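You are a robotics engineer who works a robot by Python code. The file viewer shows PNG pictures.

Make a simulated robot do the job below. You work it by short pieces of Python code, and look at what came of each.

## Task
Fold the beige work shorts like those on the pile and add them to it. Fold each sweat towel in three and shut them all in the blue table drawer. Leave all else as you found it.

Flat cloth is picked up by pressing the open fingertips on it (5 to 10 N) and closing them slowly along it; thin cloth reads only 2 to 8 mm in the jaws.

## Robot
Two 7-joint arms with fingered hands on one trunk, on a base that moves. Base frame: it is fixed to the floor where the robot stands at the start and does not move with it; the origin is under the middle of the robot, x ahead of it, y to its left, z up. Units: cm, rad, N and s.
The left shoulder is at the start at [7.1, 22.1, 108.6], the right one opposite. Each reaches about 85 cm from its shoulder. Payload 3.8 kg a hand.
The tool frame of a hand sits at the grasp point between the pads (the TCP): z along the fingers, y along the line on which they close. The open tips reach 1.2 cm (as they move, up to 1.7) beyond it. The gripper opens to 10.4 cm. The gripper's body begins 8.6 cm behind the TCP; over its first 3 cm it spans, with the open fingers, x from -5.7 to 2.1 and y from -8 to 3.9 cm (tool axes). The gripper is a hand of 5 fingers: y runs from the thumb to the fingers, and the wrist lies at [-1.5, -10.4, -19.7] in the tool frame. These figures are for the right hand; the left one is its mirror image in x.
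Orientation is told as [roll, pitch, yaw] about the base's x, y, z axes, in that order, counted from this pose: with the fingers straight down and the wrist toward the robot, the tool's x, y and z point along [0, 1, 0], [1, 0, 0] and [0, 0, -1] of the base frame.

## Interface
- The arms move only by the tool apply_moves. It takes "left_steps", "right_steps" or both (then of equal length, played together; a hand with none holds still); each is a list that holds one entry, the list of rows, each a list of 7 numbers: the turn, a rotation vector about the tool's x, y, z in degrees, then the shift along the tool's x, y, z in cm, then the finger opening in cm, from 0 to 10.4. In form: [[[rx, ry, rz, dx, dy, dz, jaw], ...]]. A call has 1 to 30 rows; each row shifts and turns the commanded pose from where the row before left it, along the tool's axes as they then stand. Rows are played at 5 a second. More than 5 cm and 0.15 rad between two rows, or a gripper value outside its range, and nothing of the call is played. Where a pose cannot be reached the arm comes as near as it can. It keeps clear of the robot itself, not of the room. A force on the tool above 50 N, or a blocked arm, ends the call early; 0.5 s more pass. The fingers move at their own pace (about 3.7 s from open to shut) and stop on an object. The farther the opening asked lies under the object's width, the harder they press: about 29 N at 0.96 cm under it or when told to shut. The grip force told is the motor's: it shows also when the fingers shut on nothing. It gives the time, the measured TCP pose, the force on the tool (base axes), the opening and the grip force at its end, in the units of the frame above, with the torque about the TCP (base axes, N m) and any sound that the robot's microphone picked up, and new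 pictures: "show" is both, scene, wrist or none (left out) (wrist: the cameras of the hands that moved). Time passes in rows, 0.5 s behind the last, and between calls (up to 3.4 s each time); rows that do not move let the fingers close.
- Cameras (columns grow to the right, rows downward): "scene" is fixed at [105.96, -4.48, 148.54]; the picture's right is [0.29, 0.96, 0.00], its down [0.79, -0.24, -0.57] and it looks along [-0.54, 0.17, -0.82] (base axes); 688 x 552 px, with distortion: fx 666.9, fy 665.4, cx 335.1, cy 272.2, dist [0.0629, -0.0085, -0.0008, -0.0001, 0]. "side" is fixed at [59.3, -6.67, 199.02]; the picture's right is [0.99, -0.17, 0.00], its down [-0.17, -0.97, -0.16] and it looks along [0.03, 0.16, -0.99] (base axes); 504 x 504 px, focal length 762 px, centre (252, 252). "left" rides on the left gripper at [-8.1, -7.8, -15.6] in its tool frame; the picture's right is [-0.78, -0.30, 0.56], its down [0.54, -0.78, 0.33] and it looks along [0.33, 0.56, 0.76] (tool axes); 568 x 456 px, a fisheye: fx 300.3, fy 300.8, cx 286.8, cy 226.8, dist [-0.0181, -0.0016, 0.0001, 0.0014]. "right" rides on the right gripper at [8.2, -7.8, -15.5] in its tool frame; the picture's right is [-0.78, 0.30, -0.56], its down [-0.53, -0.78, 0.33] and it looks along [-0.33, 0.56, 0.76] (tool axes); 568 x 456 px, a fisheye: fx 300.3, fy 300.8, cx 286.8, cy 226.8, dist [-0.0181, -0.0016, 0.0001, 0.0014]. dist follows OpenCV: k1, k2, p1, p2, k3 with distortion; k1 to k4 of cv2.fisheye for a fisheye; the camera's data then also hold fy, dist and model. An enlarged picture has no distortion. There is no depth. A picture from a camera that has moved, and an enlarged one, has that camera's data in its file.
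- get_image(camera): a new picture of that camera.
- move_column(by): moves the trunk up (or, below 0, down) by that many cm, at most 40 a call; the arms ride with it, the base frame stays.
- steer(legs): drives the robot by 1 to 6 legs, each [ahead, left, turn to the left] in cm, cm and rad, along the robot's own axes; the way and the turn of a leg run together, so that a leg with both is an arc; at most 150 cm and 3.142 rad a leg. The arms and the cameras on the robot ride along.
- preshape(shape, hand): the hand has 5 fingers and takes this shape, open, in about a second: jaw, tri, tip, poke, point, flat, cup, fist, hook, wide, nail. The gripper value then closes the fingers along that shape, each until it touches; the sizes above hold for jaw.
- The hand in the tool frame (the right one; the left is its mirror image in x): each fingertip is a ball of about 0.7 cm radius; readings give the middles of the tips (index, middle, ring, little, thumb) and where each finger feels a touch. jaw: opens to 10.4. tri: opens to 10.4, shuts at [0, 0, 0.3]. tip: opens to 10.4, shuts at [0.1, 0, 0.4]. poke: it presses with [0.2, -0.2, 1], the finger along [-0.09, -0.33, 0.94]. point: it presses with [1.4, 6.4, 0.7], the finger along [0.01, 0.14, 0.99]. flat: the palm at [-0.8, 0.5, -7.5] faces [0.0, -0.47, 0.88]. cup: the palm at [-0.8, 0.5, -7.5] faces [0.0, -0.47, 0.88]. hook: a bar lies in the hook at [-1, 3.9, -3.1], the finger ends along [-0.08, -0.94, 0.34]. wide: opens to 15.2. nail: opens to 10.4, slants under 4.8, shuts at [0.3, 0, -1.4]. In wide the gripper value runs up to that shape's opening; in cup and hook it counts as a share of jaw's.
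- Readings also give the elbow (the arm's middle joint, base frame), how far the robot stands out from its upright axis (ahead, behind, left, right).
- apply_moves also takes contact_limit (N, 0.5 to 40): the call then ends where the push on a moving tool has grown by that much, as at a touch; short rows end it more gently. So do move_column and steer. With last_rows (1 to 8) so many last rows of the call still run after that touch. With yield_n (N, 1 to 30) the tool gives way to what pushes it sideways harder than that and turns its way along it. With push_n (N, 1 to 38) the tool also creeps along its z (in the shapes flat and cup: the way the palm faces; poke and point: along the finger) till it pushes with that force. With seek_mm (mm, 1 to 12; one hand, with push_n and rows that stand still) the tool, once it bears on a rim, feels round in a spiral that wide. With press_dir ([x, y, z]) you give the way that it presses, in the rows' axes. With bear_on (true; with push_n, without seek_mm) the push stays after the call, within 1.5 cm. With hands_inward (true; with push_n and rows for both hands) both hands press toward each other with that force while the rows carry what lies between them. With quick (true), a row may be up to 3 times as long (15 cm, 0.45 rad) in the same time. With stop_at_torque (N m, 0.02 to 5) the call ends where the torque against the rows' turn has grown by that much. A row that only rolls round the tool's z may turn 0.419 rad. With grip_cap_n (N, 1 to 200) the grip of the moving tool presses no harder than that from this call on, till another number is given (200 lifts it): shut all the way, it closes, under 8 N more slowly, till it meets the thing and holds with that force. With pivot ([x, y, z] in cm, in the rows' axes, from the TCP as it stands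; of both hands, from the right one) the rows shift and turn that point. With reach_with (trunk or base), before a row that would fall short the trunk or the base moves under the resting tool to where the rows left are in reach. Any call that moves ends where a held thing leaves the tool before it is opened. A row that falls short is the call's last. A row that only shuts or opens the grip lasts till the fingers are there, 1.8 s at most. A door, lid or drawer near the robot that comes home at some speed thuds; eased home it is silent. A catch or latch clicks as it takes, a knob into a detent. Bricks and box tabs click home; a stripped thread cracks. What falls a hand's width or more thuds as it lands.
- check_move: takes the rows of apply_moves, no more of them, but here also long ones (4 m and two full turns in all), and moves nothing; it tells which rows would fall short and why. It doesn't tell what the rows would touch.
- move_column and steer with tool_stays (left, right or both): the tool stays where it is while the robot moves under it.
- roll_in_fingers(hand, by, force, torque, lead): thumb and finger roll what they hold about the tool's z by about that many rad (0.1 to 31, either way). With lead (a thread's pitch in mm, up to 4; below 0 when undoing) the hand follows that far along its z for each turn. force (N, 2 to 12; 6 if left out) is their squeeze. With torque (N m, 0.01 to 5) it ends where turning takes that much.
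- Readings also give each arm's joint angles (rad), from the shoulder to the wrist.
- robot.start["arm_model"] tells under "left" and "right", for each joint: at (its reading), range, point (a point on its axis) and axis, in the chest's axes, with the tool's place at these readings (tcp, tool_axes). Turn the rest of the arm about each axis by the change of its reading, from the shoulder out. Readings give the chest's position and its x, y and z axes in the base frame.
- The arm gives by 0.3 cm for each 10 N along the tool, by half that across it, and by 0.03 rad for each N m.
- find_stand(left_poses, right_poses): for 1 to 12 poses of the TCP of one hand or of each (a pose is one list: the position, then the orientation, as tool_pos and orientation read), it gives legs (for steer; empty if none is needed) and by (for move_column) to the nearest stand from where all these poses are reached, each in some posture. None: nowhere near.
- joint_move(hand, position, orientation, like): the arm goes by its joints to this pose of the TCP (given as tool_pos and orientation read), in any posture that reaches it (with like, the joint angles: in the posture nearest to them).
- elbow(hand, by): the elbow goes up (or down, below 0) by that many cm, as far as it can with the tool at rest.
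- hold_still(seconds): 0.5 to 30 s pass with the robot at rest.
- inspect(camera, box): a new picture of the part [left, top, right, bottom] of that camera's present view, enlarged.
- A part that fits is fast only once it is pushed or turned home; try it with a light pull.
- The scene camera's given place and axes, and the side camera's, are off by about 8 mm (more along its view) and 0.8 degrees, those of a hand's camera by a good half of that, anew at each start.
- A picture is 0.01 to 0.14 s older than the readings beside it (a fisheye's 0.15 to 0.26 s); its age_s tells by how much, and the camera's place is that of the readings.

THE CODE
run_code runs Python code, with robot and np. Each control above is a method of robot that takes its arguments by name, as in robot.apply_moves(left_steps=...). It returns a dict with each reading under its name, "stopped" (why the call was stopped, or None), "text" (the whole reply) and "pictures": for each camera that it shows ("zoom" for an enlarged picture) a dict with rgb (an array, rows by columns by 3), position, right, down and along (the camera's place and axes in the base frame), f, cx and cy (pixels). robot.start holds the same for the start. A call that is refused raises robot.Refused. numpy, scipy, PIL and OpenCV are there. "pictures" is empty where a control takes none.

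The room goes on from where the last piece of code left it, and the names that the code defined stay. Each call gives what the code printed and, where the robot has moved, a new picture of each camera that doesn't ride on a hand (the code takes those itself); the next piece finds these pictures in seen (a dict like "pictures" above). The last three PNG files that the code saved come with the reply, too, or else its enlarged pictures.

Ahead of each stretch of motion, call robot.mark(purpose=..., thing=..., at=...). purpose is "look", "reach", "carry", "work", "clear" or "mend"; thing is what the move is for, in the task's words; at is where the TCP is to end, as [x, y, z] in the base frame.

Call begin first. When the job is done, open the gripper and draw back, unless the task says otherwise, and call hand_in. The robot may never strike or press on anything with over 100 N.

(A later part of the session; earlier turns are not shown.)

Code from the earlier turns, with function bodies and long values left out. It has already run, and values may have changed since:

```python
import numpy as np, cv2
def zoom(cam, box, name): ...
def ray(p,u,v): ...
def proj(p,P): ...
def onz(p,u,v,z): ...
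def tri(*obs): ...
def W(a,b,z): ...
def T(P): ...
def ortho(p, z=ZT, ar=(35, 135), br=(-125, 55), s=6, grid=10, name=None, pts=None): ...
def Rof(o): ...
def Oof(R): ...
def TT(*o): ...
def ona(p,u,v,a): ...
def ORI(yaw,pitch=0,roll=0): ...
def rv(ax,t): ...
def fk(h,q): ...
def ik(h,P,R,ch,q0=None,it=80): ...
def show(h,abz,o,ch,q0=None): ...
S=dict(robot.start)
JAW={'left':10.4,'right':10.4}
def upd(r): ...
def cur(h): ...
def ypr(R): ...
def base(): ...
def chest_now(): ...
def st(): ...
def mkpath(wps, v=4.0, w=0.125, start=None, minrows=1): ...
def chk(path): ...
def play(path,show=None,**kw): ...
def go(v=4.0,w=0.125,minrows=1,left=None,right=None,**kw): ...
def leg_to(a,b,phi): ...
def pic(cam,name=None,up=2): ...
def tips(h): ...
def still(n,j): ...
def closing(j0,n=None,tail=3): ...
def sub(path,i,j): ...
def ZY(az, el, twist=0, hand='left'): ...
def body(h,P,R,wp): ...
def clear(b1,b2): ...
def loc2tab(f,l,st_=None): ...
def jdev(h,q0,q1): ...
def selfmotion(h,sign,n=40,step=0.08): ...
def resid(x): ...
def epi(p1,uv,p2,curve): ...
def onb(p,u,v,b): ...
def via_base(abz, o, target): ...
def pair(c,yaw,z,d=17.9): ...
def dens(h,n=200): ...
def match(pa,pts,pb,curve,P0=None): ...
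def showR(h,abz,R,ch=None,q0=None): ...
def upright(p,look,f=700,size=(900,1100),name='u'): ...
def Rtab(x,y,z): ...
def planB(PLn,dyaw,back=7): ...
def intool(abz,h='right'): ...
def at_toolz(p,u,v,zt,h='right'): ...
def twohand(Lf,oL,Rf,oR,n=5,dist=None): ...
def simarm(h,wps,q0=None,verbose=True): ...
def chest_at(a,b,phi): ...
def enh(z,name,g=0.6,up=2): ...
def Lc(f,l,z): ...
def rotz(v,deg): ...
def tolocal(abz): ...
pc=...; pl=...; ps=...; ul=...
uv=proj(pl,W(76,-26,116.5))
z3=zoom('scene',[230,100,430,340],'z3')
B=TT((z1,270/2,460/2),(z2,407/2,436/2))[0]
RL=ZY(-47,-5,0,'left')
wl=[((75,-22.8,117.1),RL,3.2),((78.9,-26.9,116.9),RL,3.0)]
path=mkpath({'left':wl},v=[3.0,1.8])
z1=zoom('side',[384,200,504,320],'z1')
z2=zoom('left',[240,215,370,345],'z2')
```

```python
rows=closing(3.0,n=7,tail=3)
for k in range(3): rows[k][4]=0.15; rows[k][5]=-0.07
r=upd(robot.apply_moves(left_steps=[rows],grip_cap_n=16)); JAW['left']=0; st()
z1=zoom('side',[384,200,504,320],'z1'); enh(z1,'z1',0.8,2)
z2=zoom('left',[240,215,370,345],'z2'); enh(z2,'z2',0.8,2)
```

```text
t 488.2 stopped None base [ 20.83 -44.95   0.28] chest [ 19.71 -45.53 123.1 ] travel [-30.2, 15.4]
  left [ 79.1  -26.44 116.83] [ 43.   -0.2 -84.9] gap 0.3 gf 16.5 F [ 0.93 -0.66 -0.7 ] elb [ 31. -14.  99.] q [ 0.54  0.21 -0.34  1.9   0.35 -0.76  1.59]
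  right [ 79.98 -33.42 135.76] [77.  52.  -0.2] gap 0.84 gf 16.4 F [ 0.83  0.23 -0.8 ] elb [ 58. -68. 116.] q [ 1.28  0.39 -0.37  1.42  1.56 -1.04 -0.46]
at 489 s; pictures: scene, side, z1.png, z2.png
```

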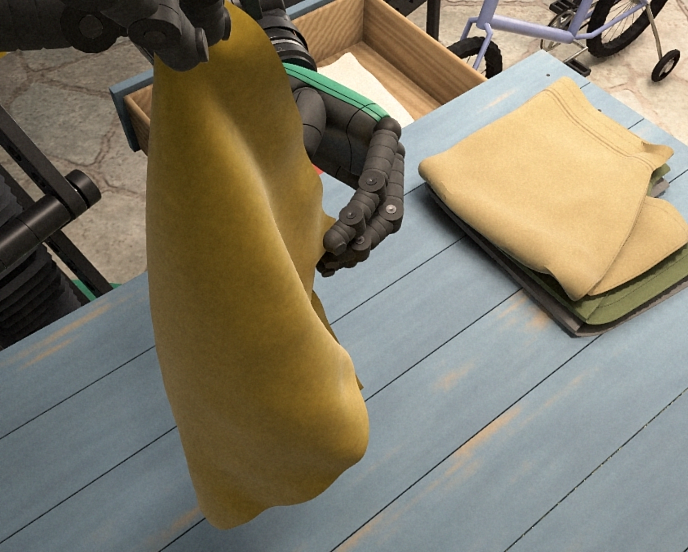

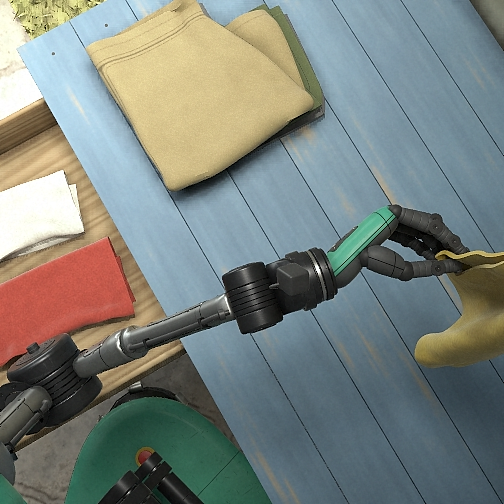

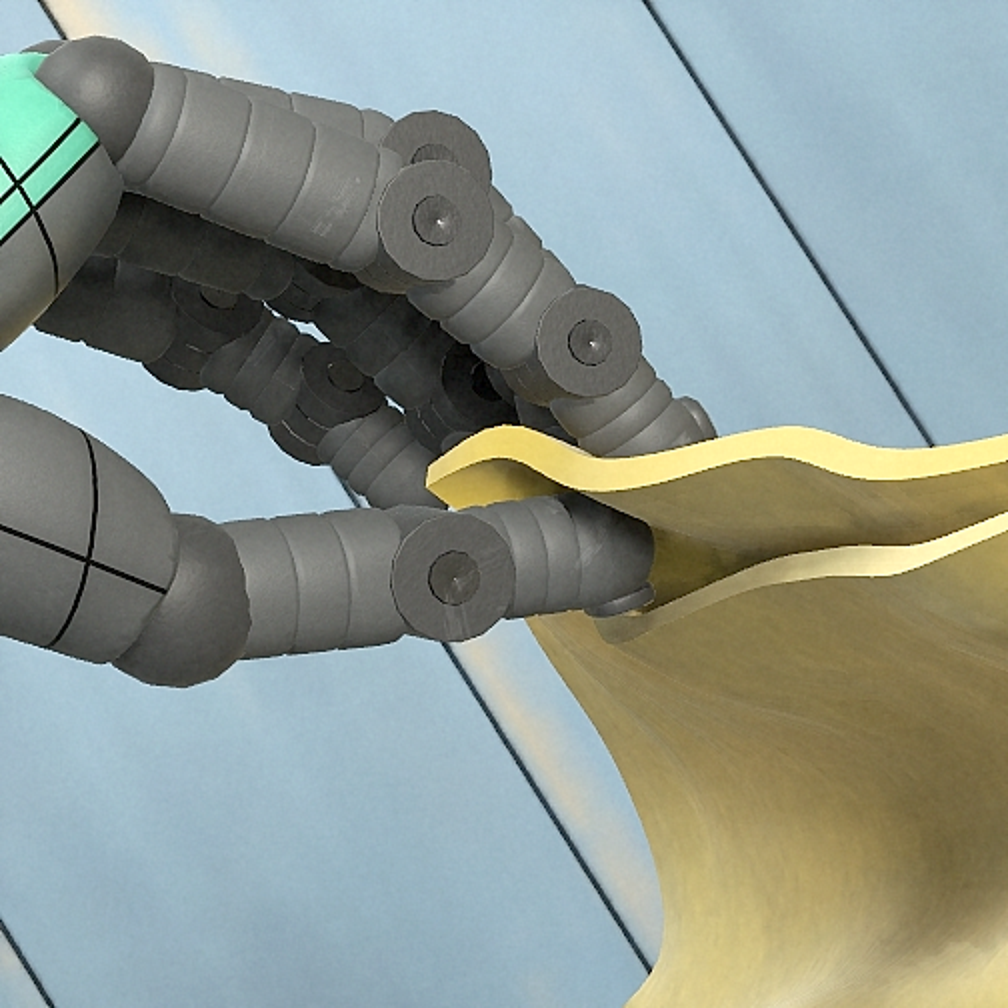

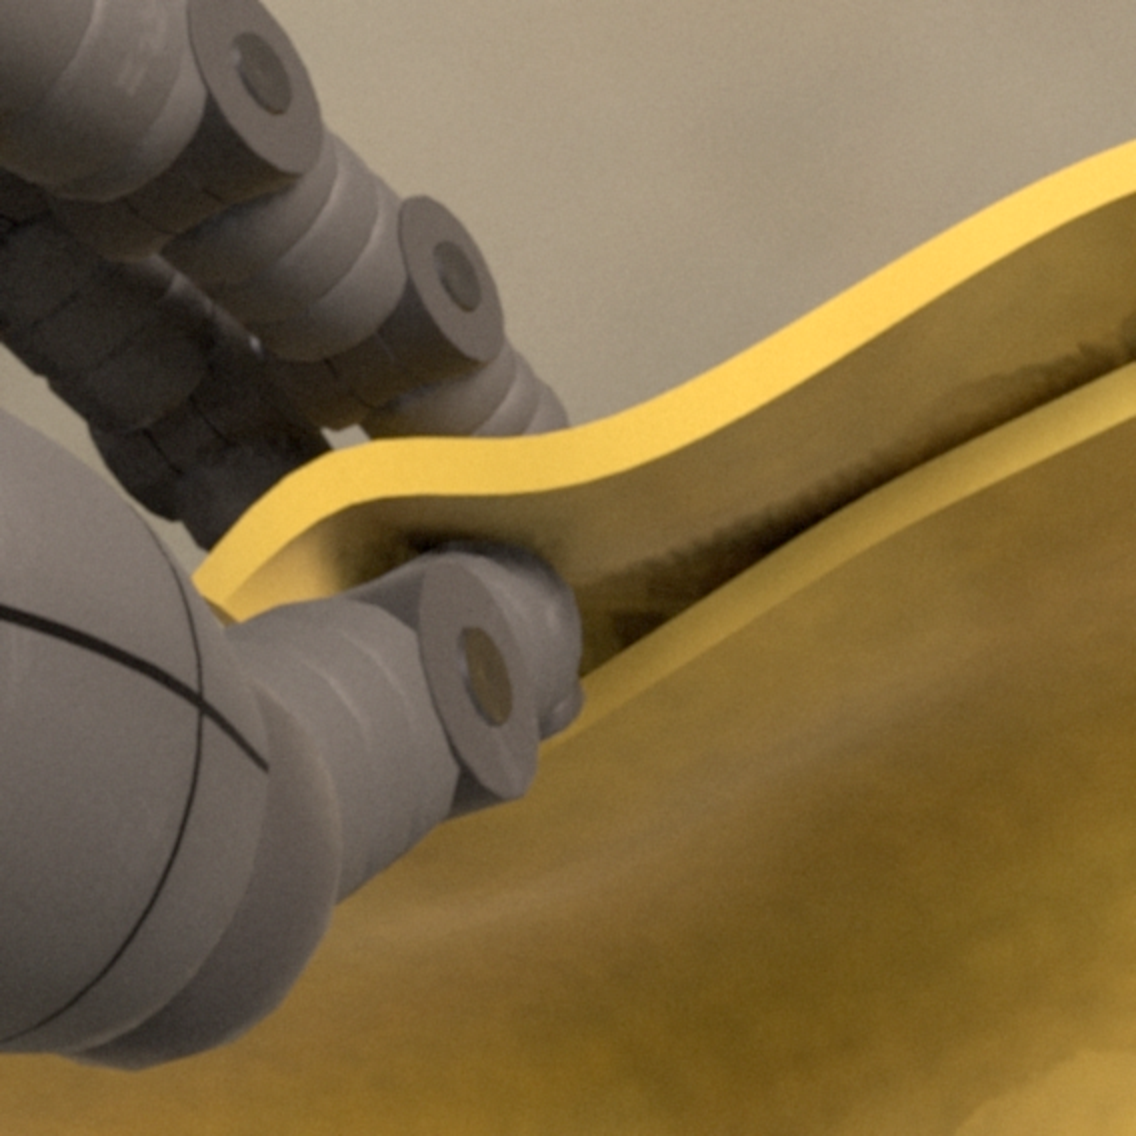

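```python
RR=ZY(43,-10,0,'right')
w=twohand((81,-22.5,135),(5,45,-15),(81.5,-33.5,118),RR,n=6)
# bow the way out so that the hands pass each other side by side
path=mkpath(w,v=3.0,w=0.11)
print(chk(path)[0],chk(path)[1][:60])
ql=np.array(S['left_joint angles']);qr=np.array(S['right_joint angles']); ch=chest_now()
for (a1,R1,_),(a2,R2,_) in zip(w['left'],w['right']):
    ql,e1,w1=ik('left',W(*a1),R1,ch,ql); qr,e2,w2=ik('right',W(*a2),R2,ch,qr)
    print(np.round(a1,1),np.round(a2,1),'d %.1f'%np.linalg.norm(np.array(a1)-a2),'clr %.1f'%clear(body('left',W(*a1),R1,w1),body('right',W(*a2),R2,w2)),ql.round(2),qr.round(2),T(w2[3]).round(0))
```

```text
18 every row is in reach
left fingertips at the last pose, as n
[ 79.3 -24.6 117.8] [ 80.4 -34.7 134.9] d 19.9 clr 12.9 [ 0.63  0.33 -0.38  1.89  0.41 -0.77  1.46] [ 1.11  0.47 -0.36  1.64  1.35 -0.81 -0.05] [ 56. -71. 112.]
[ 79.4 -21.8 120. ] [ 80.8 -36.8 132.7] d 19.7 clr 12.7 [ 0.75  0.46 -0.42  1.86  0.51 -0.79  1.31] [ 0.92  0.51 -0.31  1.84  0.98 -0.69  0.47] [ 54. -73. 108.]
[ 79.6 -19.2 125.3] [ 81.1 -38.7 127.5] d 19.6 clr 12.6 [ 0.94  0.56 -0.46  1.81  0.64 -0.85  1.14] [ 0.66  0.38 -0.21  2.01  0.52 -0.7   0.87] [ 49. -71. 102.]
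[ 80.1 -19.9 131. ] [ 81.2 -37.4 121.9] d 19.7 clr 12.7 [ 1.16  0.55 -0.55  1.74  0.69 -0.95  0.98] [ 0.46  0.06 -0.19  2.06  0.04 -0.75  1.1 ] [ 43. -63.  97.]
[ 80.6 -21.5 133.7] [ 81.3 -35.1 119.2] d 19.9 clr 12.9 [ 1.31  0.52 -0.63  1.69  0.68 -1.    0.84] [ 0.37 -0.31 -0.19  2.02 -0.41 -0.78  1.3 ] [ 38. -54.  97.]
[ 81.  -22.5 135. ] [ 81.5 -33.5 118. ] d 20.3 clr 11.6 [ 1.4   0.51 -0.71  1.66  0.67 -1.02  0.68] [ 0.43 -0.34 -0.32  1.92 -0.75 -1.01  1.8 ] [ 39. -52.  98.]
at 489 s; pictures: scene, side
```

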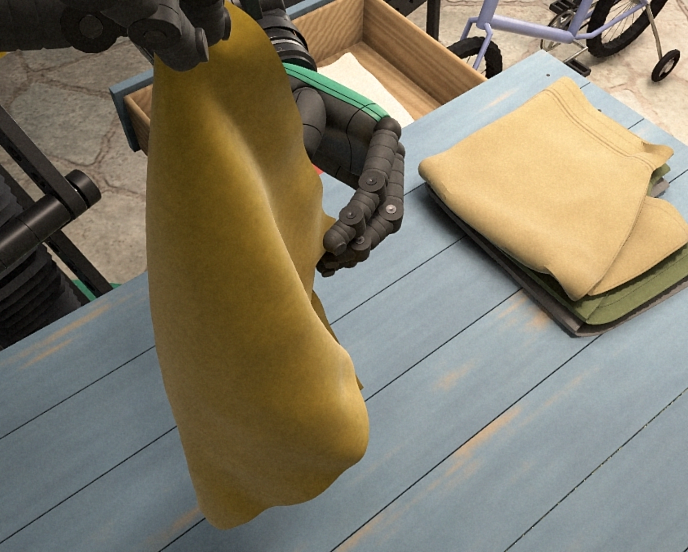

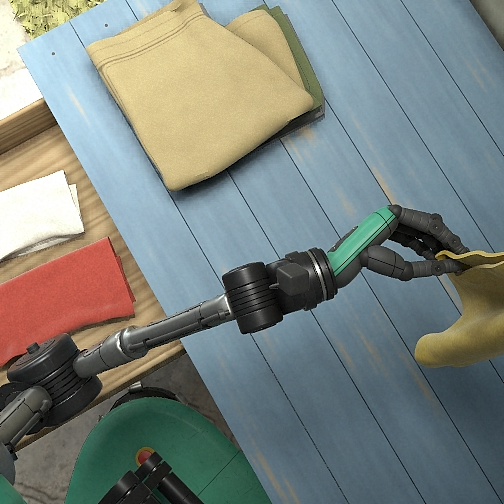

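```python
robot.mark(purpose='work',thing='yellow sweat towel, spread by two corners',at=list(W(81.1,-38.7,127.5)))
n=len(path['left'][0]); zs=path['left'][1][:,2]-path['right'][1][:,2]; k=int(np.argmin(abs(zs))); print(n,k)
r=play(sub(path,0,k)); st()
pl=pic('left'); pr=pic('right')
ul=upright(pl,(81,-33,116),f=600,size=(1000,1100),name='ul')
z3=zoom('right',[160,200,380,420],'z3'); enh(z3,'z3',0.9,2)
```

```text
18 10
t 491.8 stopped None base [ 20.82 -44.94   0.28] chest [ 19.7  -45.52 123.14] travel [-30.2, 15.4]
  left [ 79.76 -19.36 127.35] [ 31.5  30.3 -53.7] gap 0.19 gf 15.8 F [ 0.65 -0.56 -0.9 ] elb [ 35.  -3. 110.] q [ 1.01  0.56 -0.48  1.79  0.66 -0.89  1.08]
  right [ 81.16 -38.47 125.53] [-13.7  38.3  69.7] gap 0.84 gf 16.3 F [ 0.99  0.38 -0.7 ] elb [ 47. -67.  99.] q [ 0.57  0.22 -0.16  2.04  0.38 -0.74  0.88]
at 493 s; pictures: scene, side, ul.png, z3.png
```

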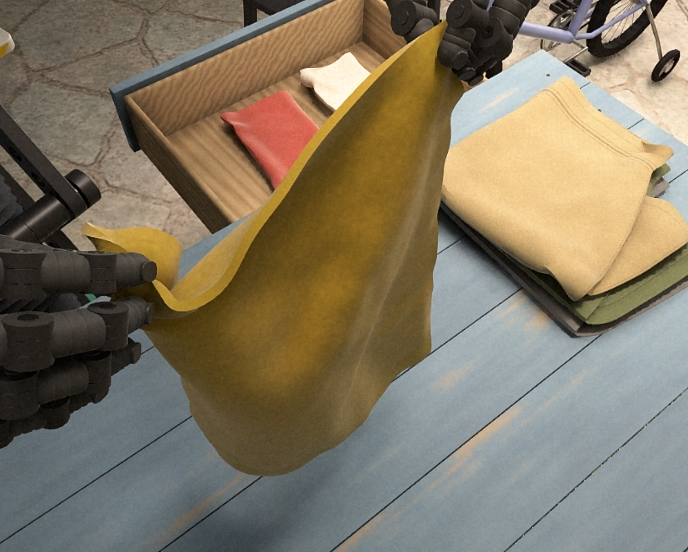

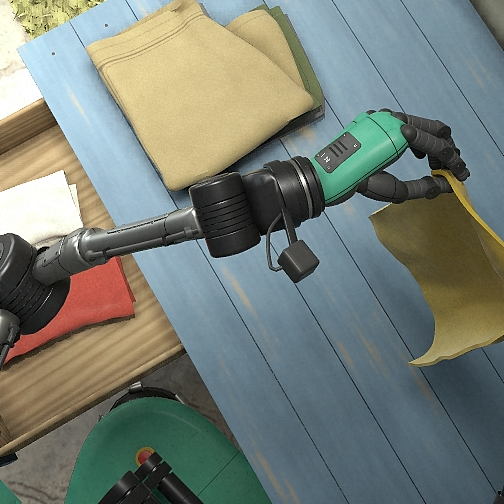

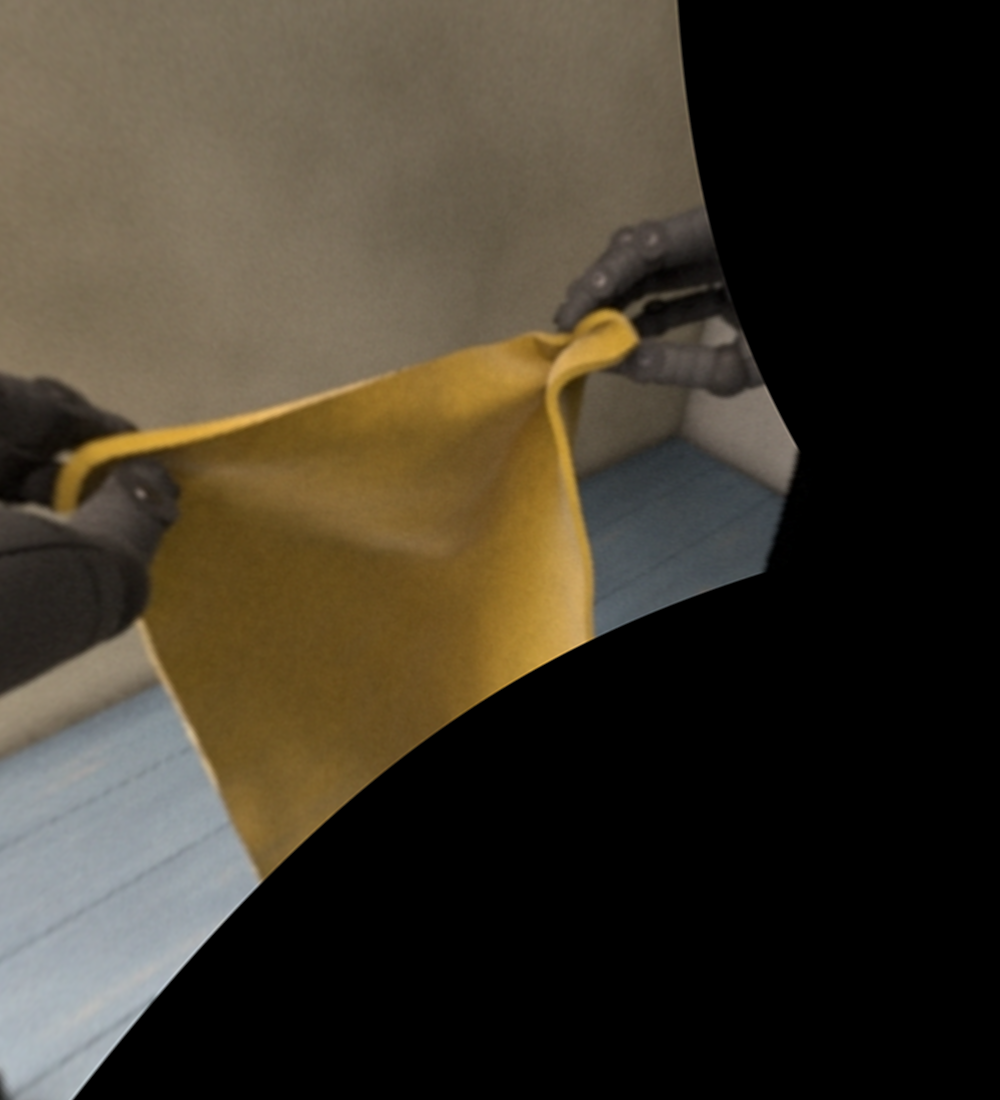

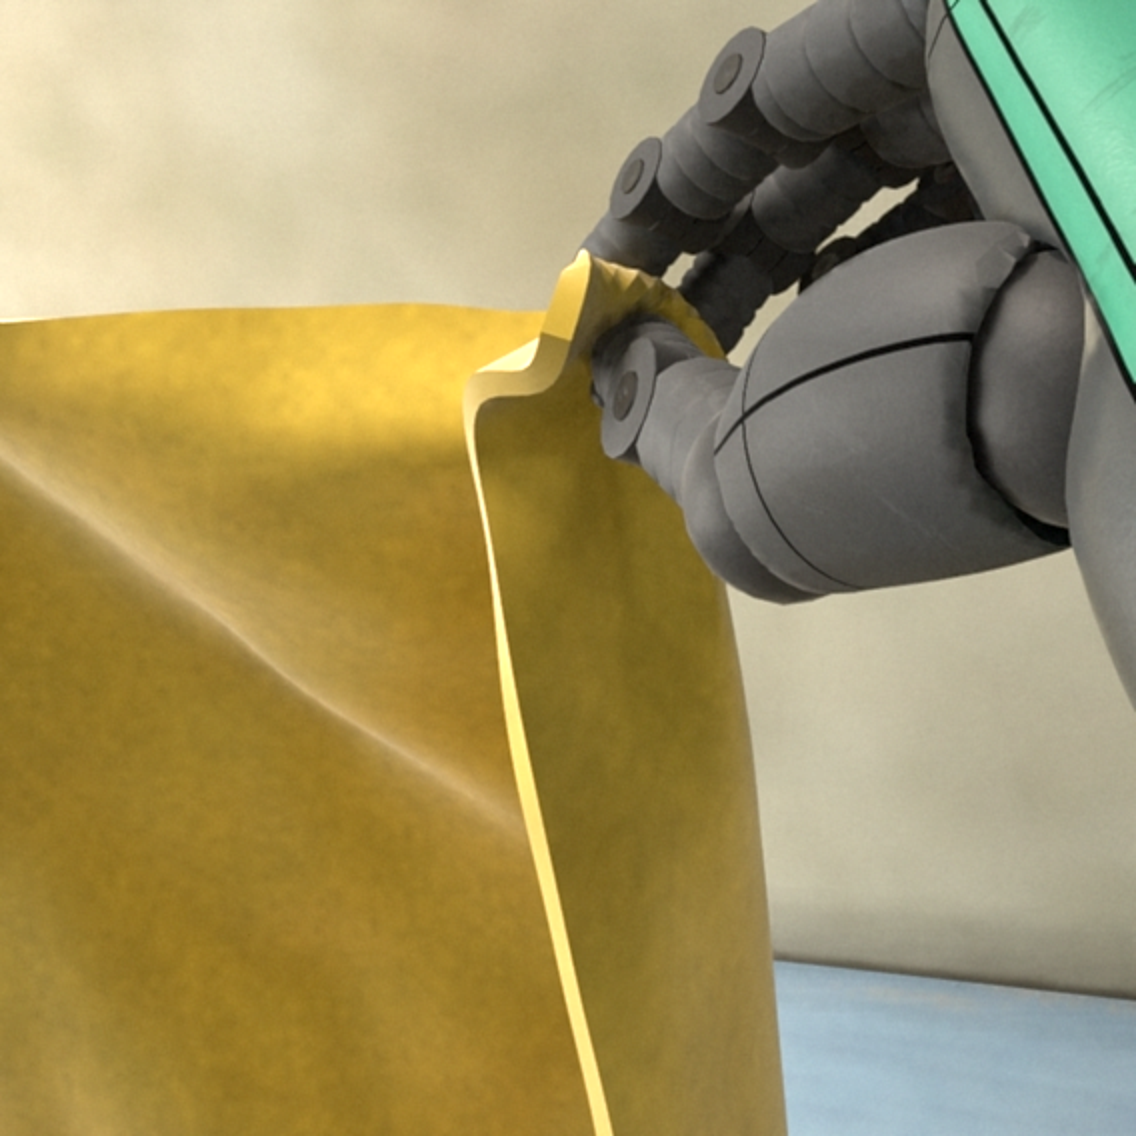

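```python
robot.mark(purpose='mend',thing='yellow sweat towel, doubled corner',at=list(W(79,-37,115)))
RR=ZY(40,-10,0,'right')
w=twohand((80,-22,135),(5,45,-15),(80.5,-32,117.3),RR,n=3)
path=mkpath(w,v=3.0,w=0.11)
print(chk(path)[0],chk(path)[1][:30])
r=play(path)
# open and ease back along the fingers
rows=[[0,0,0,0,0,0,j] for j in(0.9,1.6,2.3,3.0,3.2)]+[[0,0,0,-0.5,0,-1.2,3.2]]*4
r=upd(robot.apply_moves(right_steps=[rows])); JAW['right']=3.2; st()
pl=pic('left'); pr=pic('right'); pc=pic('scene'); ps=pic('side','side0')
ur=upright(pr,(81,-27,116),f=700,size=(1000,1100),name='ur')
```

```text
9 every row is in reach
left fin
t 498.8 stopped None base [ 20.83 -44.95   0.28] chest [ 19.75 -45.49 123.05] travel [-30.2, 15.4]
  left [ 80.08 -22.02 135.05] [  5.   45.1 -14.9] gap 0.05 gf 15.9 F [ 1.31 -0.49 -1.  ] elb [ 39.  -4. 118.] q [ 1.38  0.52 -0.68  1.7   0.68 -1.04  0.68]
  right [ 76.61 -35.31 116.19] [-50.1   0.1  80.1] gap 3.21 gf 0.1 F [ 0.86  0.32 -0.3 ] elb [ 46. -65.  98.] q [ 0.56  0.18 -0.69  2.09 -0.65 -1.41  2.26]
at 499 s; pictures: scene, side, side0.png, ur.png
```

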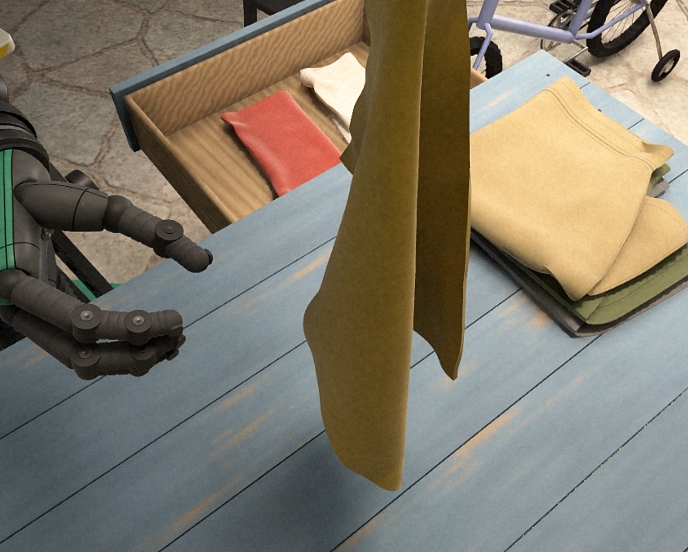

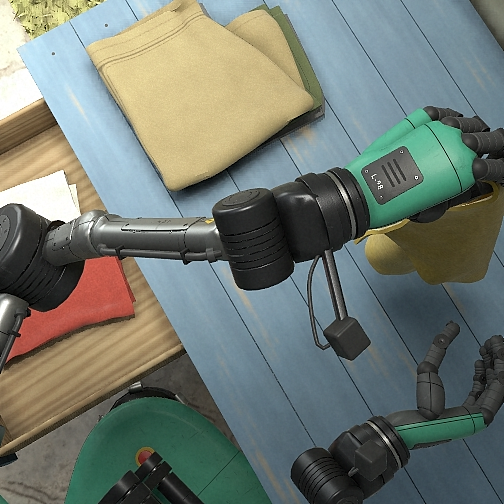

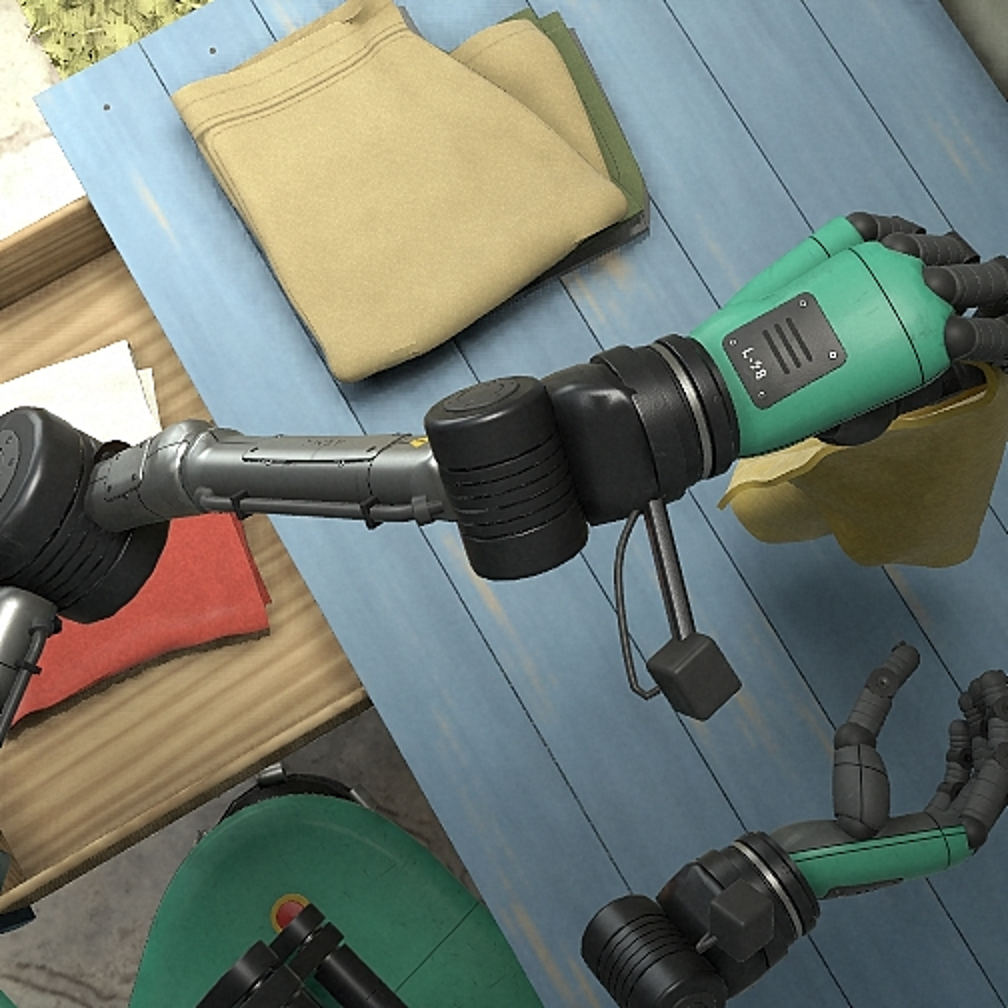

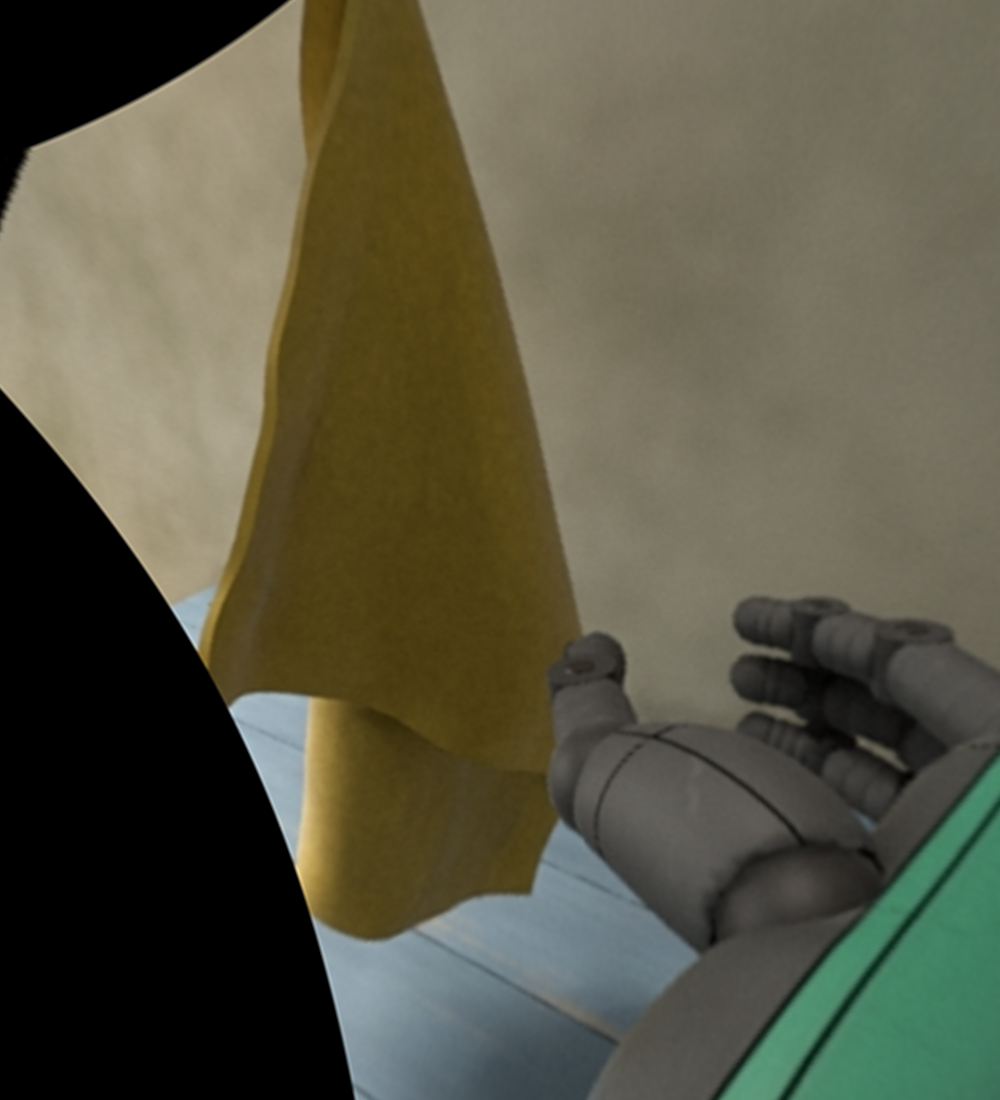

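```python
print(TT((ps,722/2,508/2),(pc,341,159)))
z1=zoom('side',[335,165,504,334],'z1'); enh(z1,'z1',0.7,2)
z2=zoom('left',[220,200,420,400],'z2'); enh(z2,'z2',0.8,2)
ul=upright(pl,(79,-22,118),f=600,size=(1000,1100),name='ul')
print(tips('left'))
```

```text
(array([ 71.17, -20.57, 113.77]), [0.46, 0.46])
[array([ 80.99, -22.78, 135.43]), array([ 80.76, -20.99, 135.08]), array([ 80.5 , -19.27, 134.65]), array([ 79.95, -17.66, 135.36]), array([ 79.95, -22.2 , 134.64])]
at 503 s; pictures: z1.png, z2.png, ul.png
```

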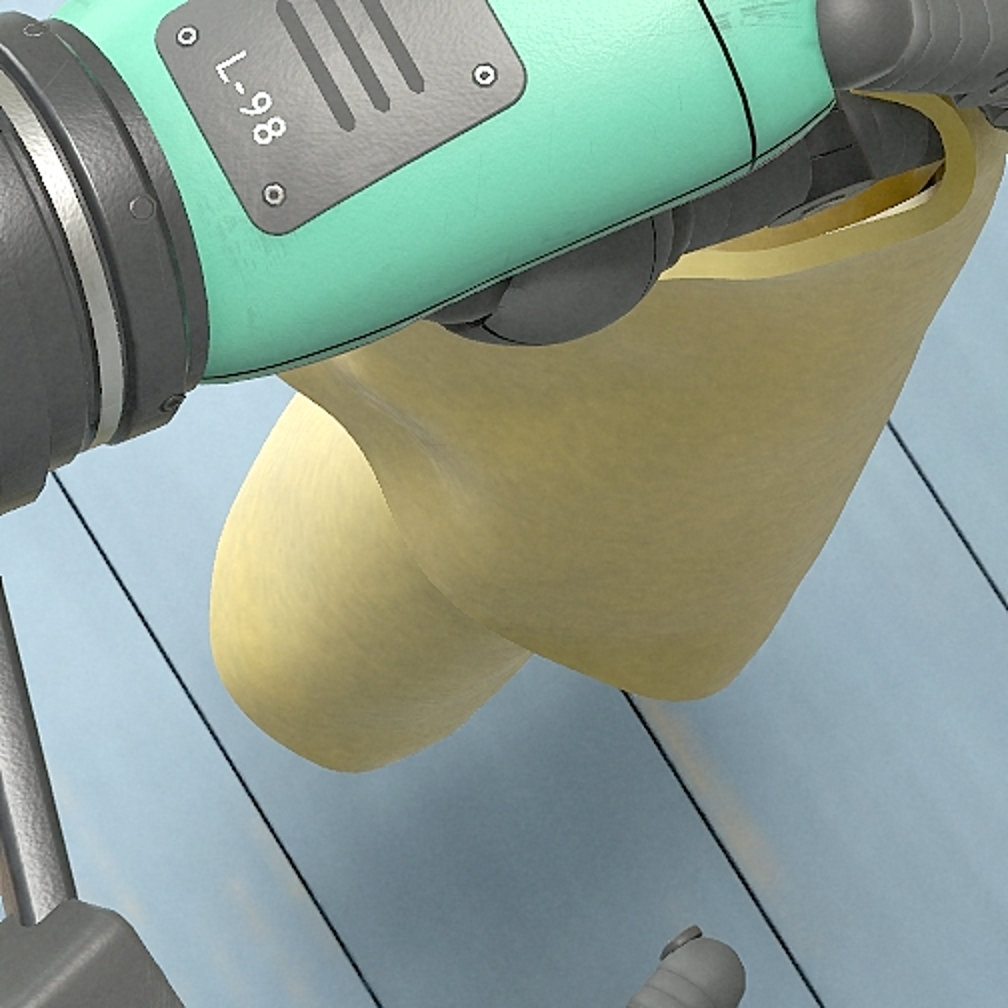

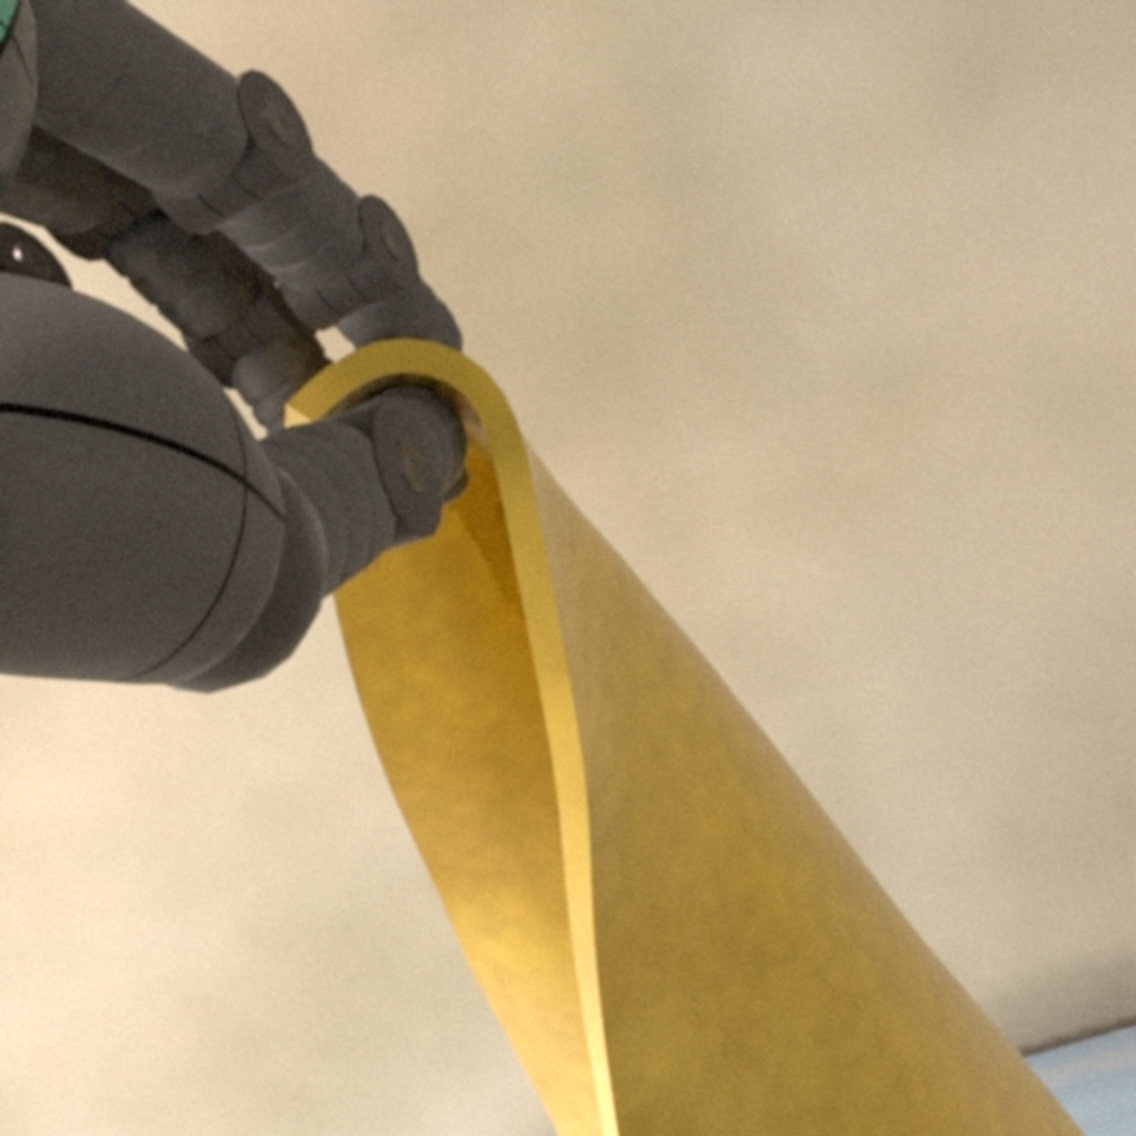

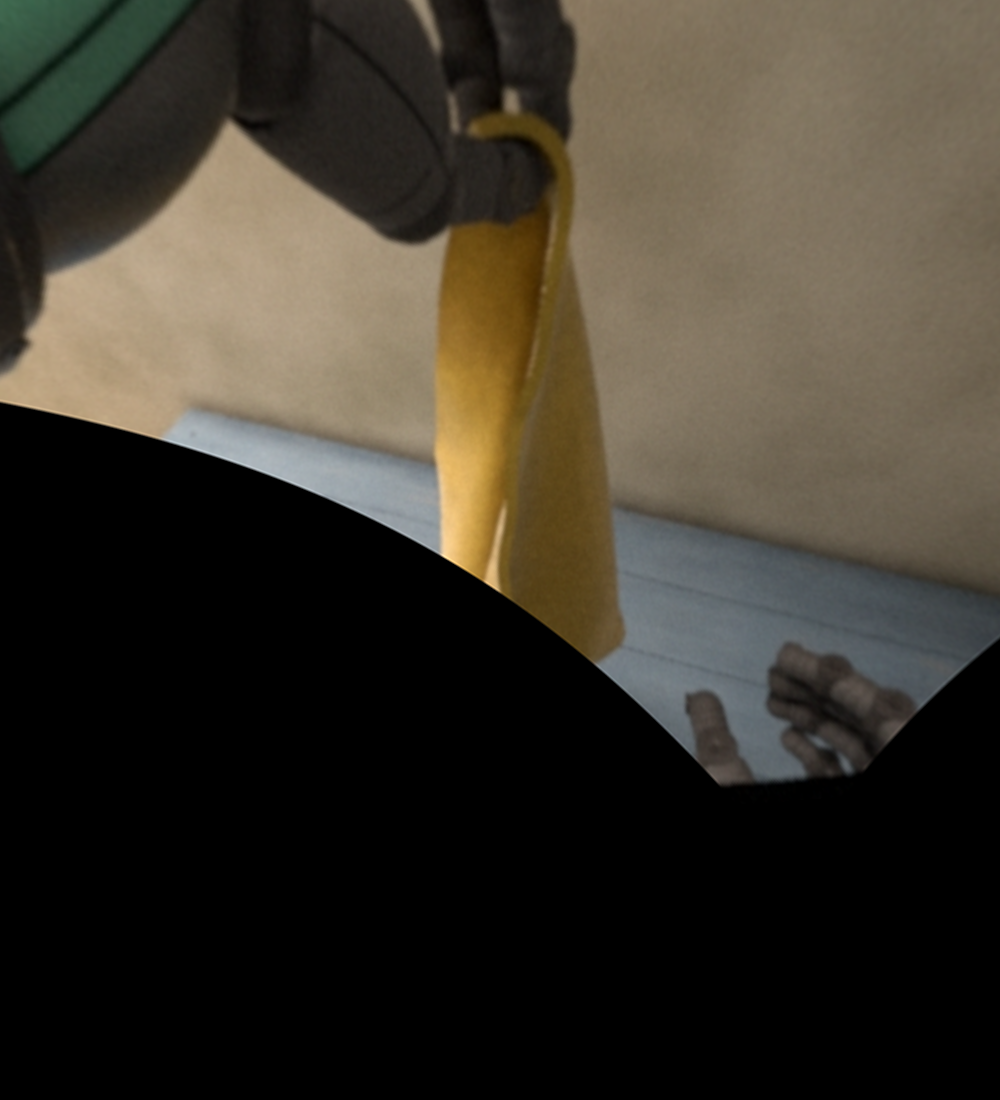

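```python
pl=pic('left'); pr=pic('right','rb'); pc=pic('scene','scene0'); ps=pic('side','side0')
ch=chest_now()
for yaw,pos in [(35,(79,-26,135)),(50,(78,-26,135)),(60,(76,-25,135)),(70,(76,-24,135))]:
    showR('left',pos,ORI(yaw,45,-15),ch,np.array(S['left_joint angles']))
```

```text
left (79, -26, 135) err 0.00 [ 1.52  0.26 -0.9   1.69  0.08 -1.59  1.11] elbow [ 44. -10. 121.] wrist [ 58. -32. 141.] ext 45.6
left (78, -26, 135) err 0.02 [ 1.58  0.13 -0.98  1.57 -0.08 -1.82  1.19] elbow [ 45. -14. 123.] wrist [ 60. -38. 141.] ext 48.1
left (76, -25, 135) err 0.03 [ 1.42 -0.07 -0.77  1.53 -0.52 -1.91  0.98] elbow [ 46. -19. 119.] wrist [ 60. -40. 141.] ext 48.9
left (76, -24, 135) err 0.00 [ 1.44 -0.17 -0.75  1.36 -0.69 -1.95  0.99] elbow [ 47. -22. 119.] wrist [ 63. -41. 141.] ext 51.9
at 507 s; pictures: rb.png, scene0.png, side0.png
```

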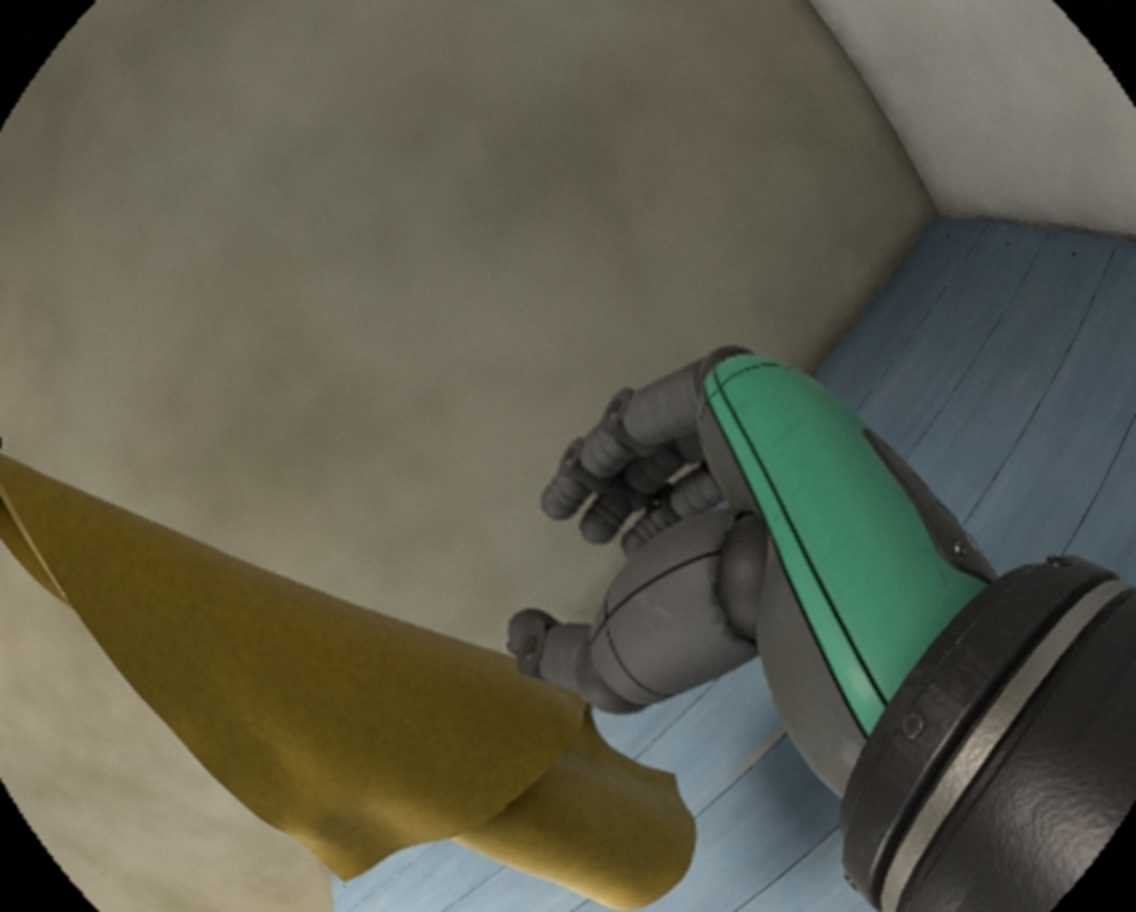

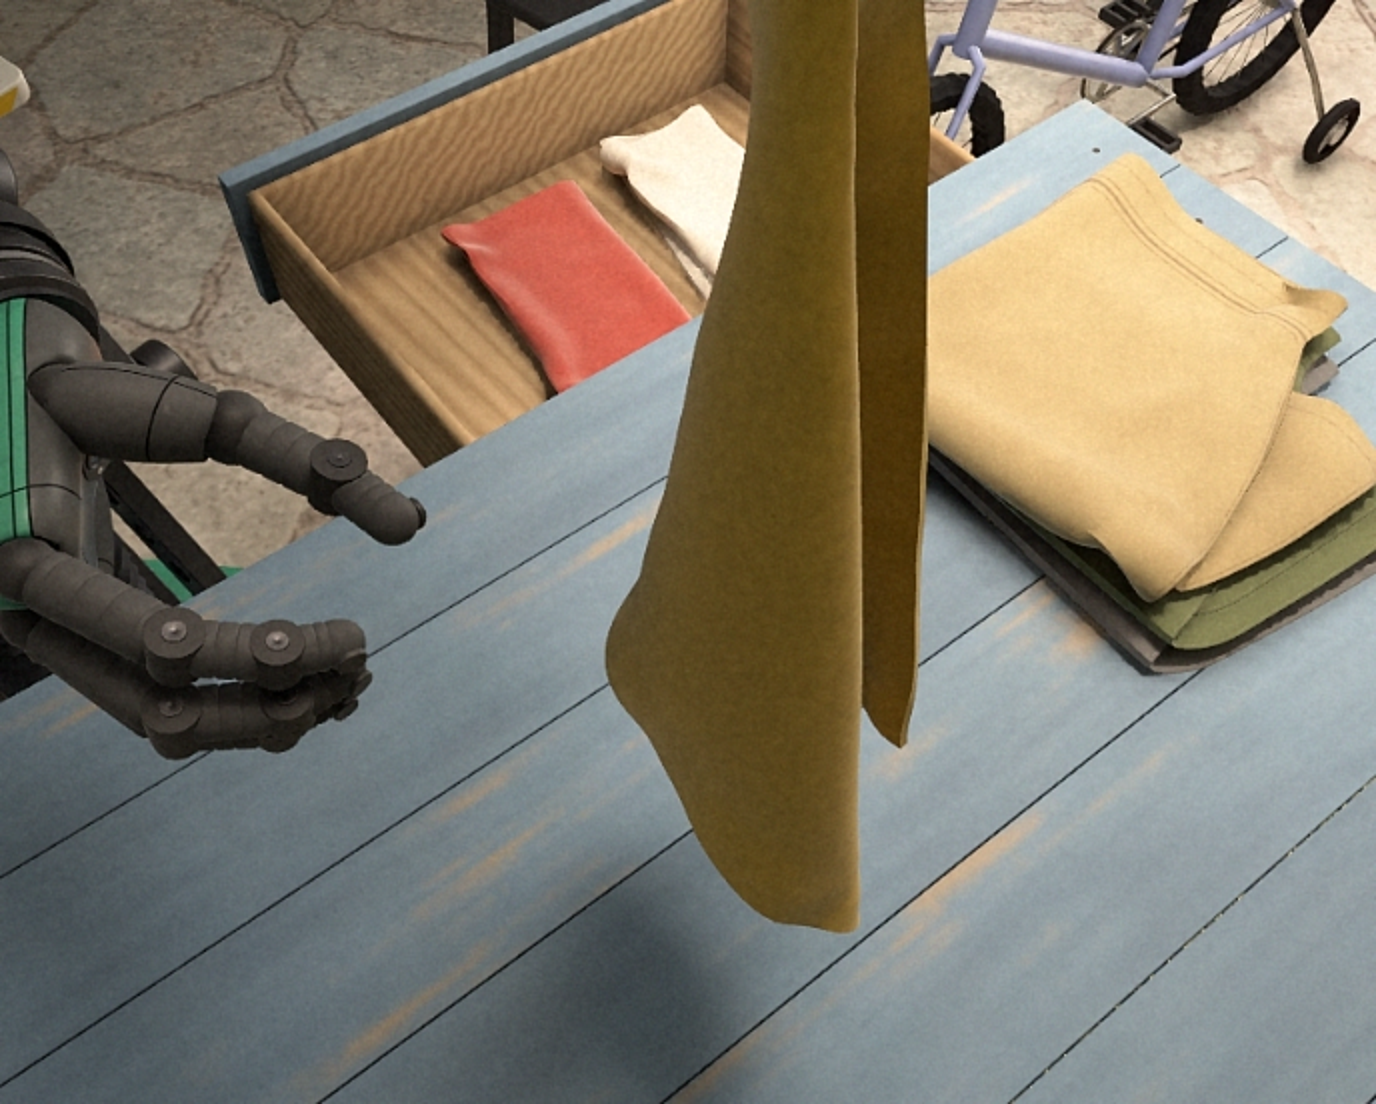

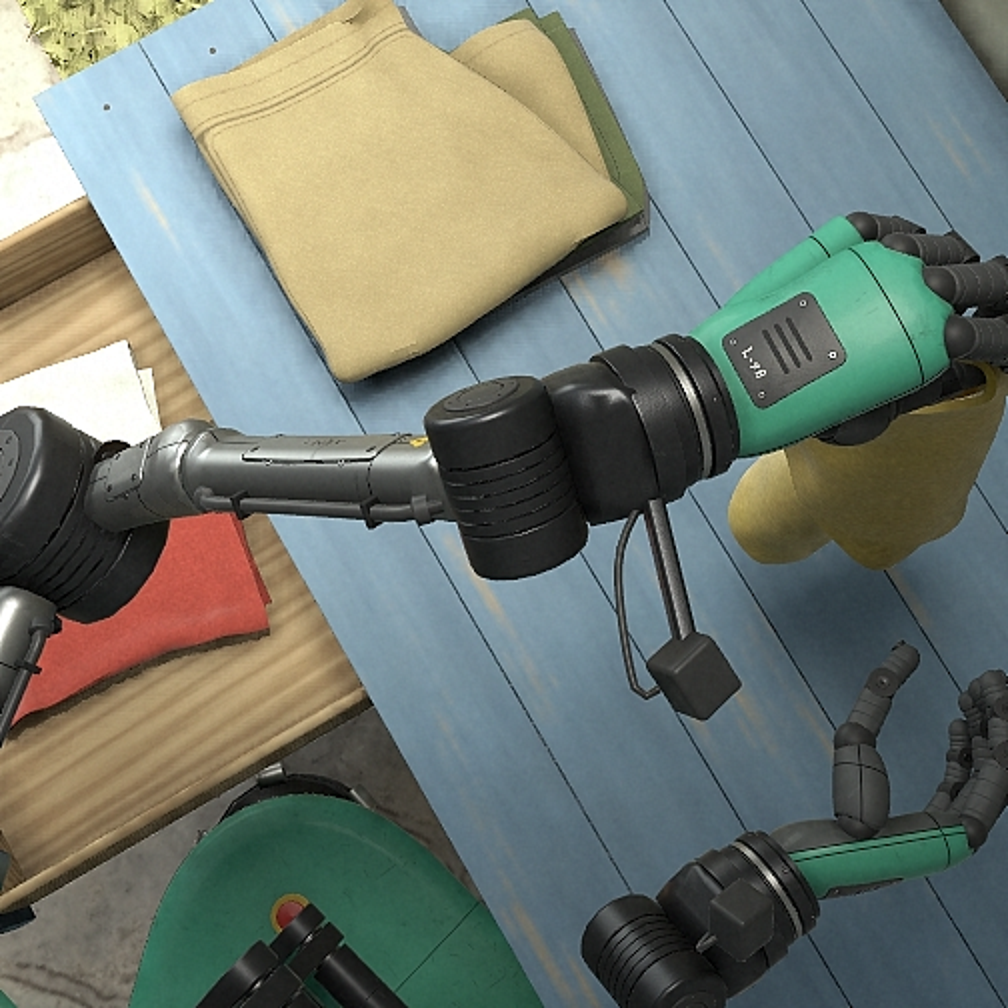

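```python
for z_ in(112.5,113.3,114): print(T(onz(pr,172.5,440,z_)).round(1))
RR=ZY(28,-10,0,'right')
w={'left':[((80,-23.5,135),(32,45,-12),0),((79,-27,135),(58,46,-8),0)],
   'right':[((70,-36.5,115.3),ZY(34,-10,0,'right'),3.2),((64.5,-34.5,114.8),RR,3.2)]}
path=mkpath(w,v=2.5,w=0.08)
print(chk(path)[0],chk(path)[1][:200])
ql=np.array(S['left_joint angles']);qr=np.array(S['right_joint angles']); ch=chest_now()
for (a1,R1,_),(a2,R2,_) in zip(w['left'],w['right']):
    R1=ORI(*R1)
    ql,e1,w1=ik('left',W(*a1),R1,ch,ql); qr,e2,w2=ik('right',W(*a2),R2,ch,qr)
    print(round(e1,2),round(e2,2),'clr %.1f'%clear(body('left',W(*a1),R1,w1),body('right',W(*a2),R2,w2)),ql.round(2),qr.round(2),T(w2[3]).round(0),np.linalg.norm(w2[5]-w2[1]).round(1))
```

```text
[ 77.3 -15.7 112.5]
[ 76.4 -16.9 113.3]
[ 75.6 -18.  114. ]
13 every row is in reach
left fingertips at the last pose, as now bent (base frame): [[84.4, 2.7, 135.4], [82.6, 2.9, 135.1], [80.8, 3.0, 134.9], [79.2, 2.7, 135.7], [83.7, 1.7, 134.5]]
right fingertips 
0.03 0.02 clr 9.8 [ 1.51  0.31 -0.88  1.67  0.12 -1.52  1.05] [ 0.47  0.15 -0.83  2.22 -0.87 -1.61  2.28] [ 43. -64.  97.] 32.9
0.01 0.02 clr 0.1 [ 1.49 -0.21 -0.78  1.25 -0.58 -1.85  0.97] [ 0.46  0.02 -1.01  2.18 -1.11 -1.8   2.3 ] [ 41. -60.  96.] 34.2
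at 507 s; pictures: scene, side
```

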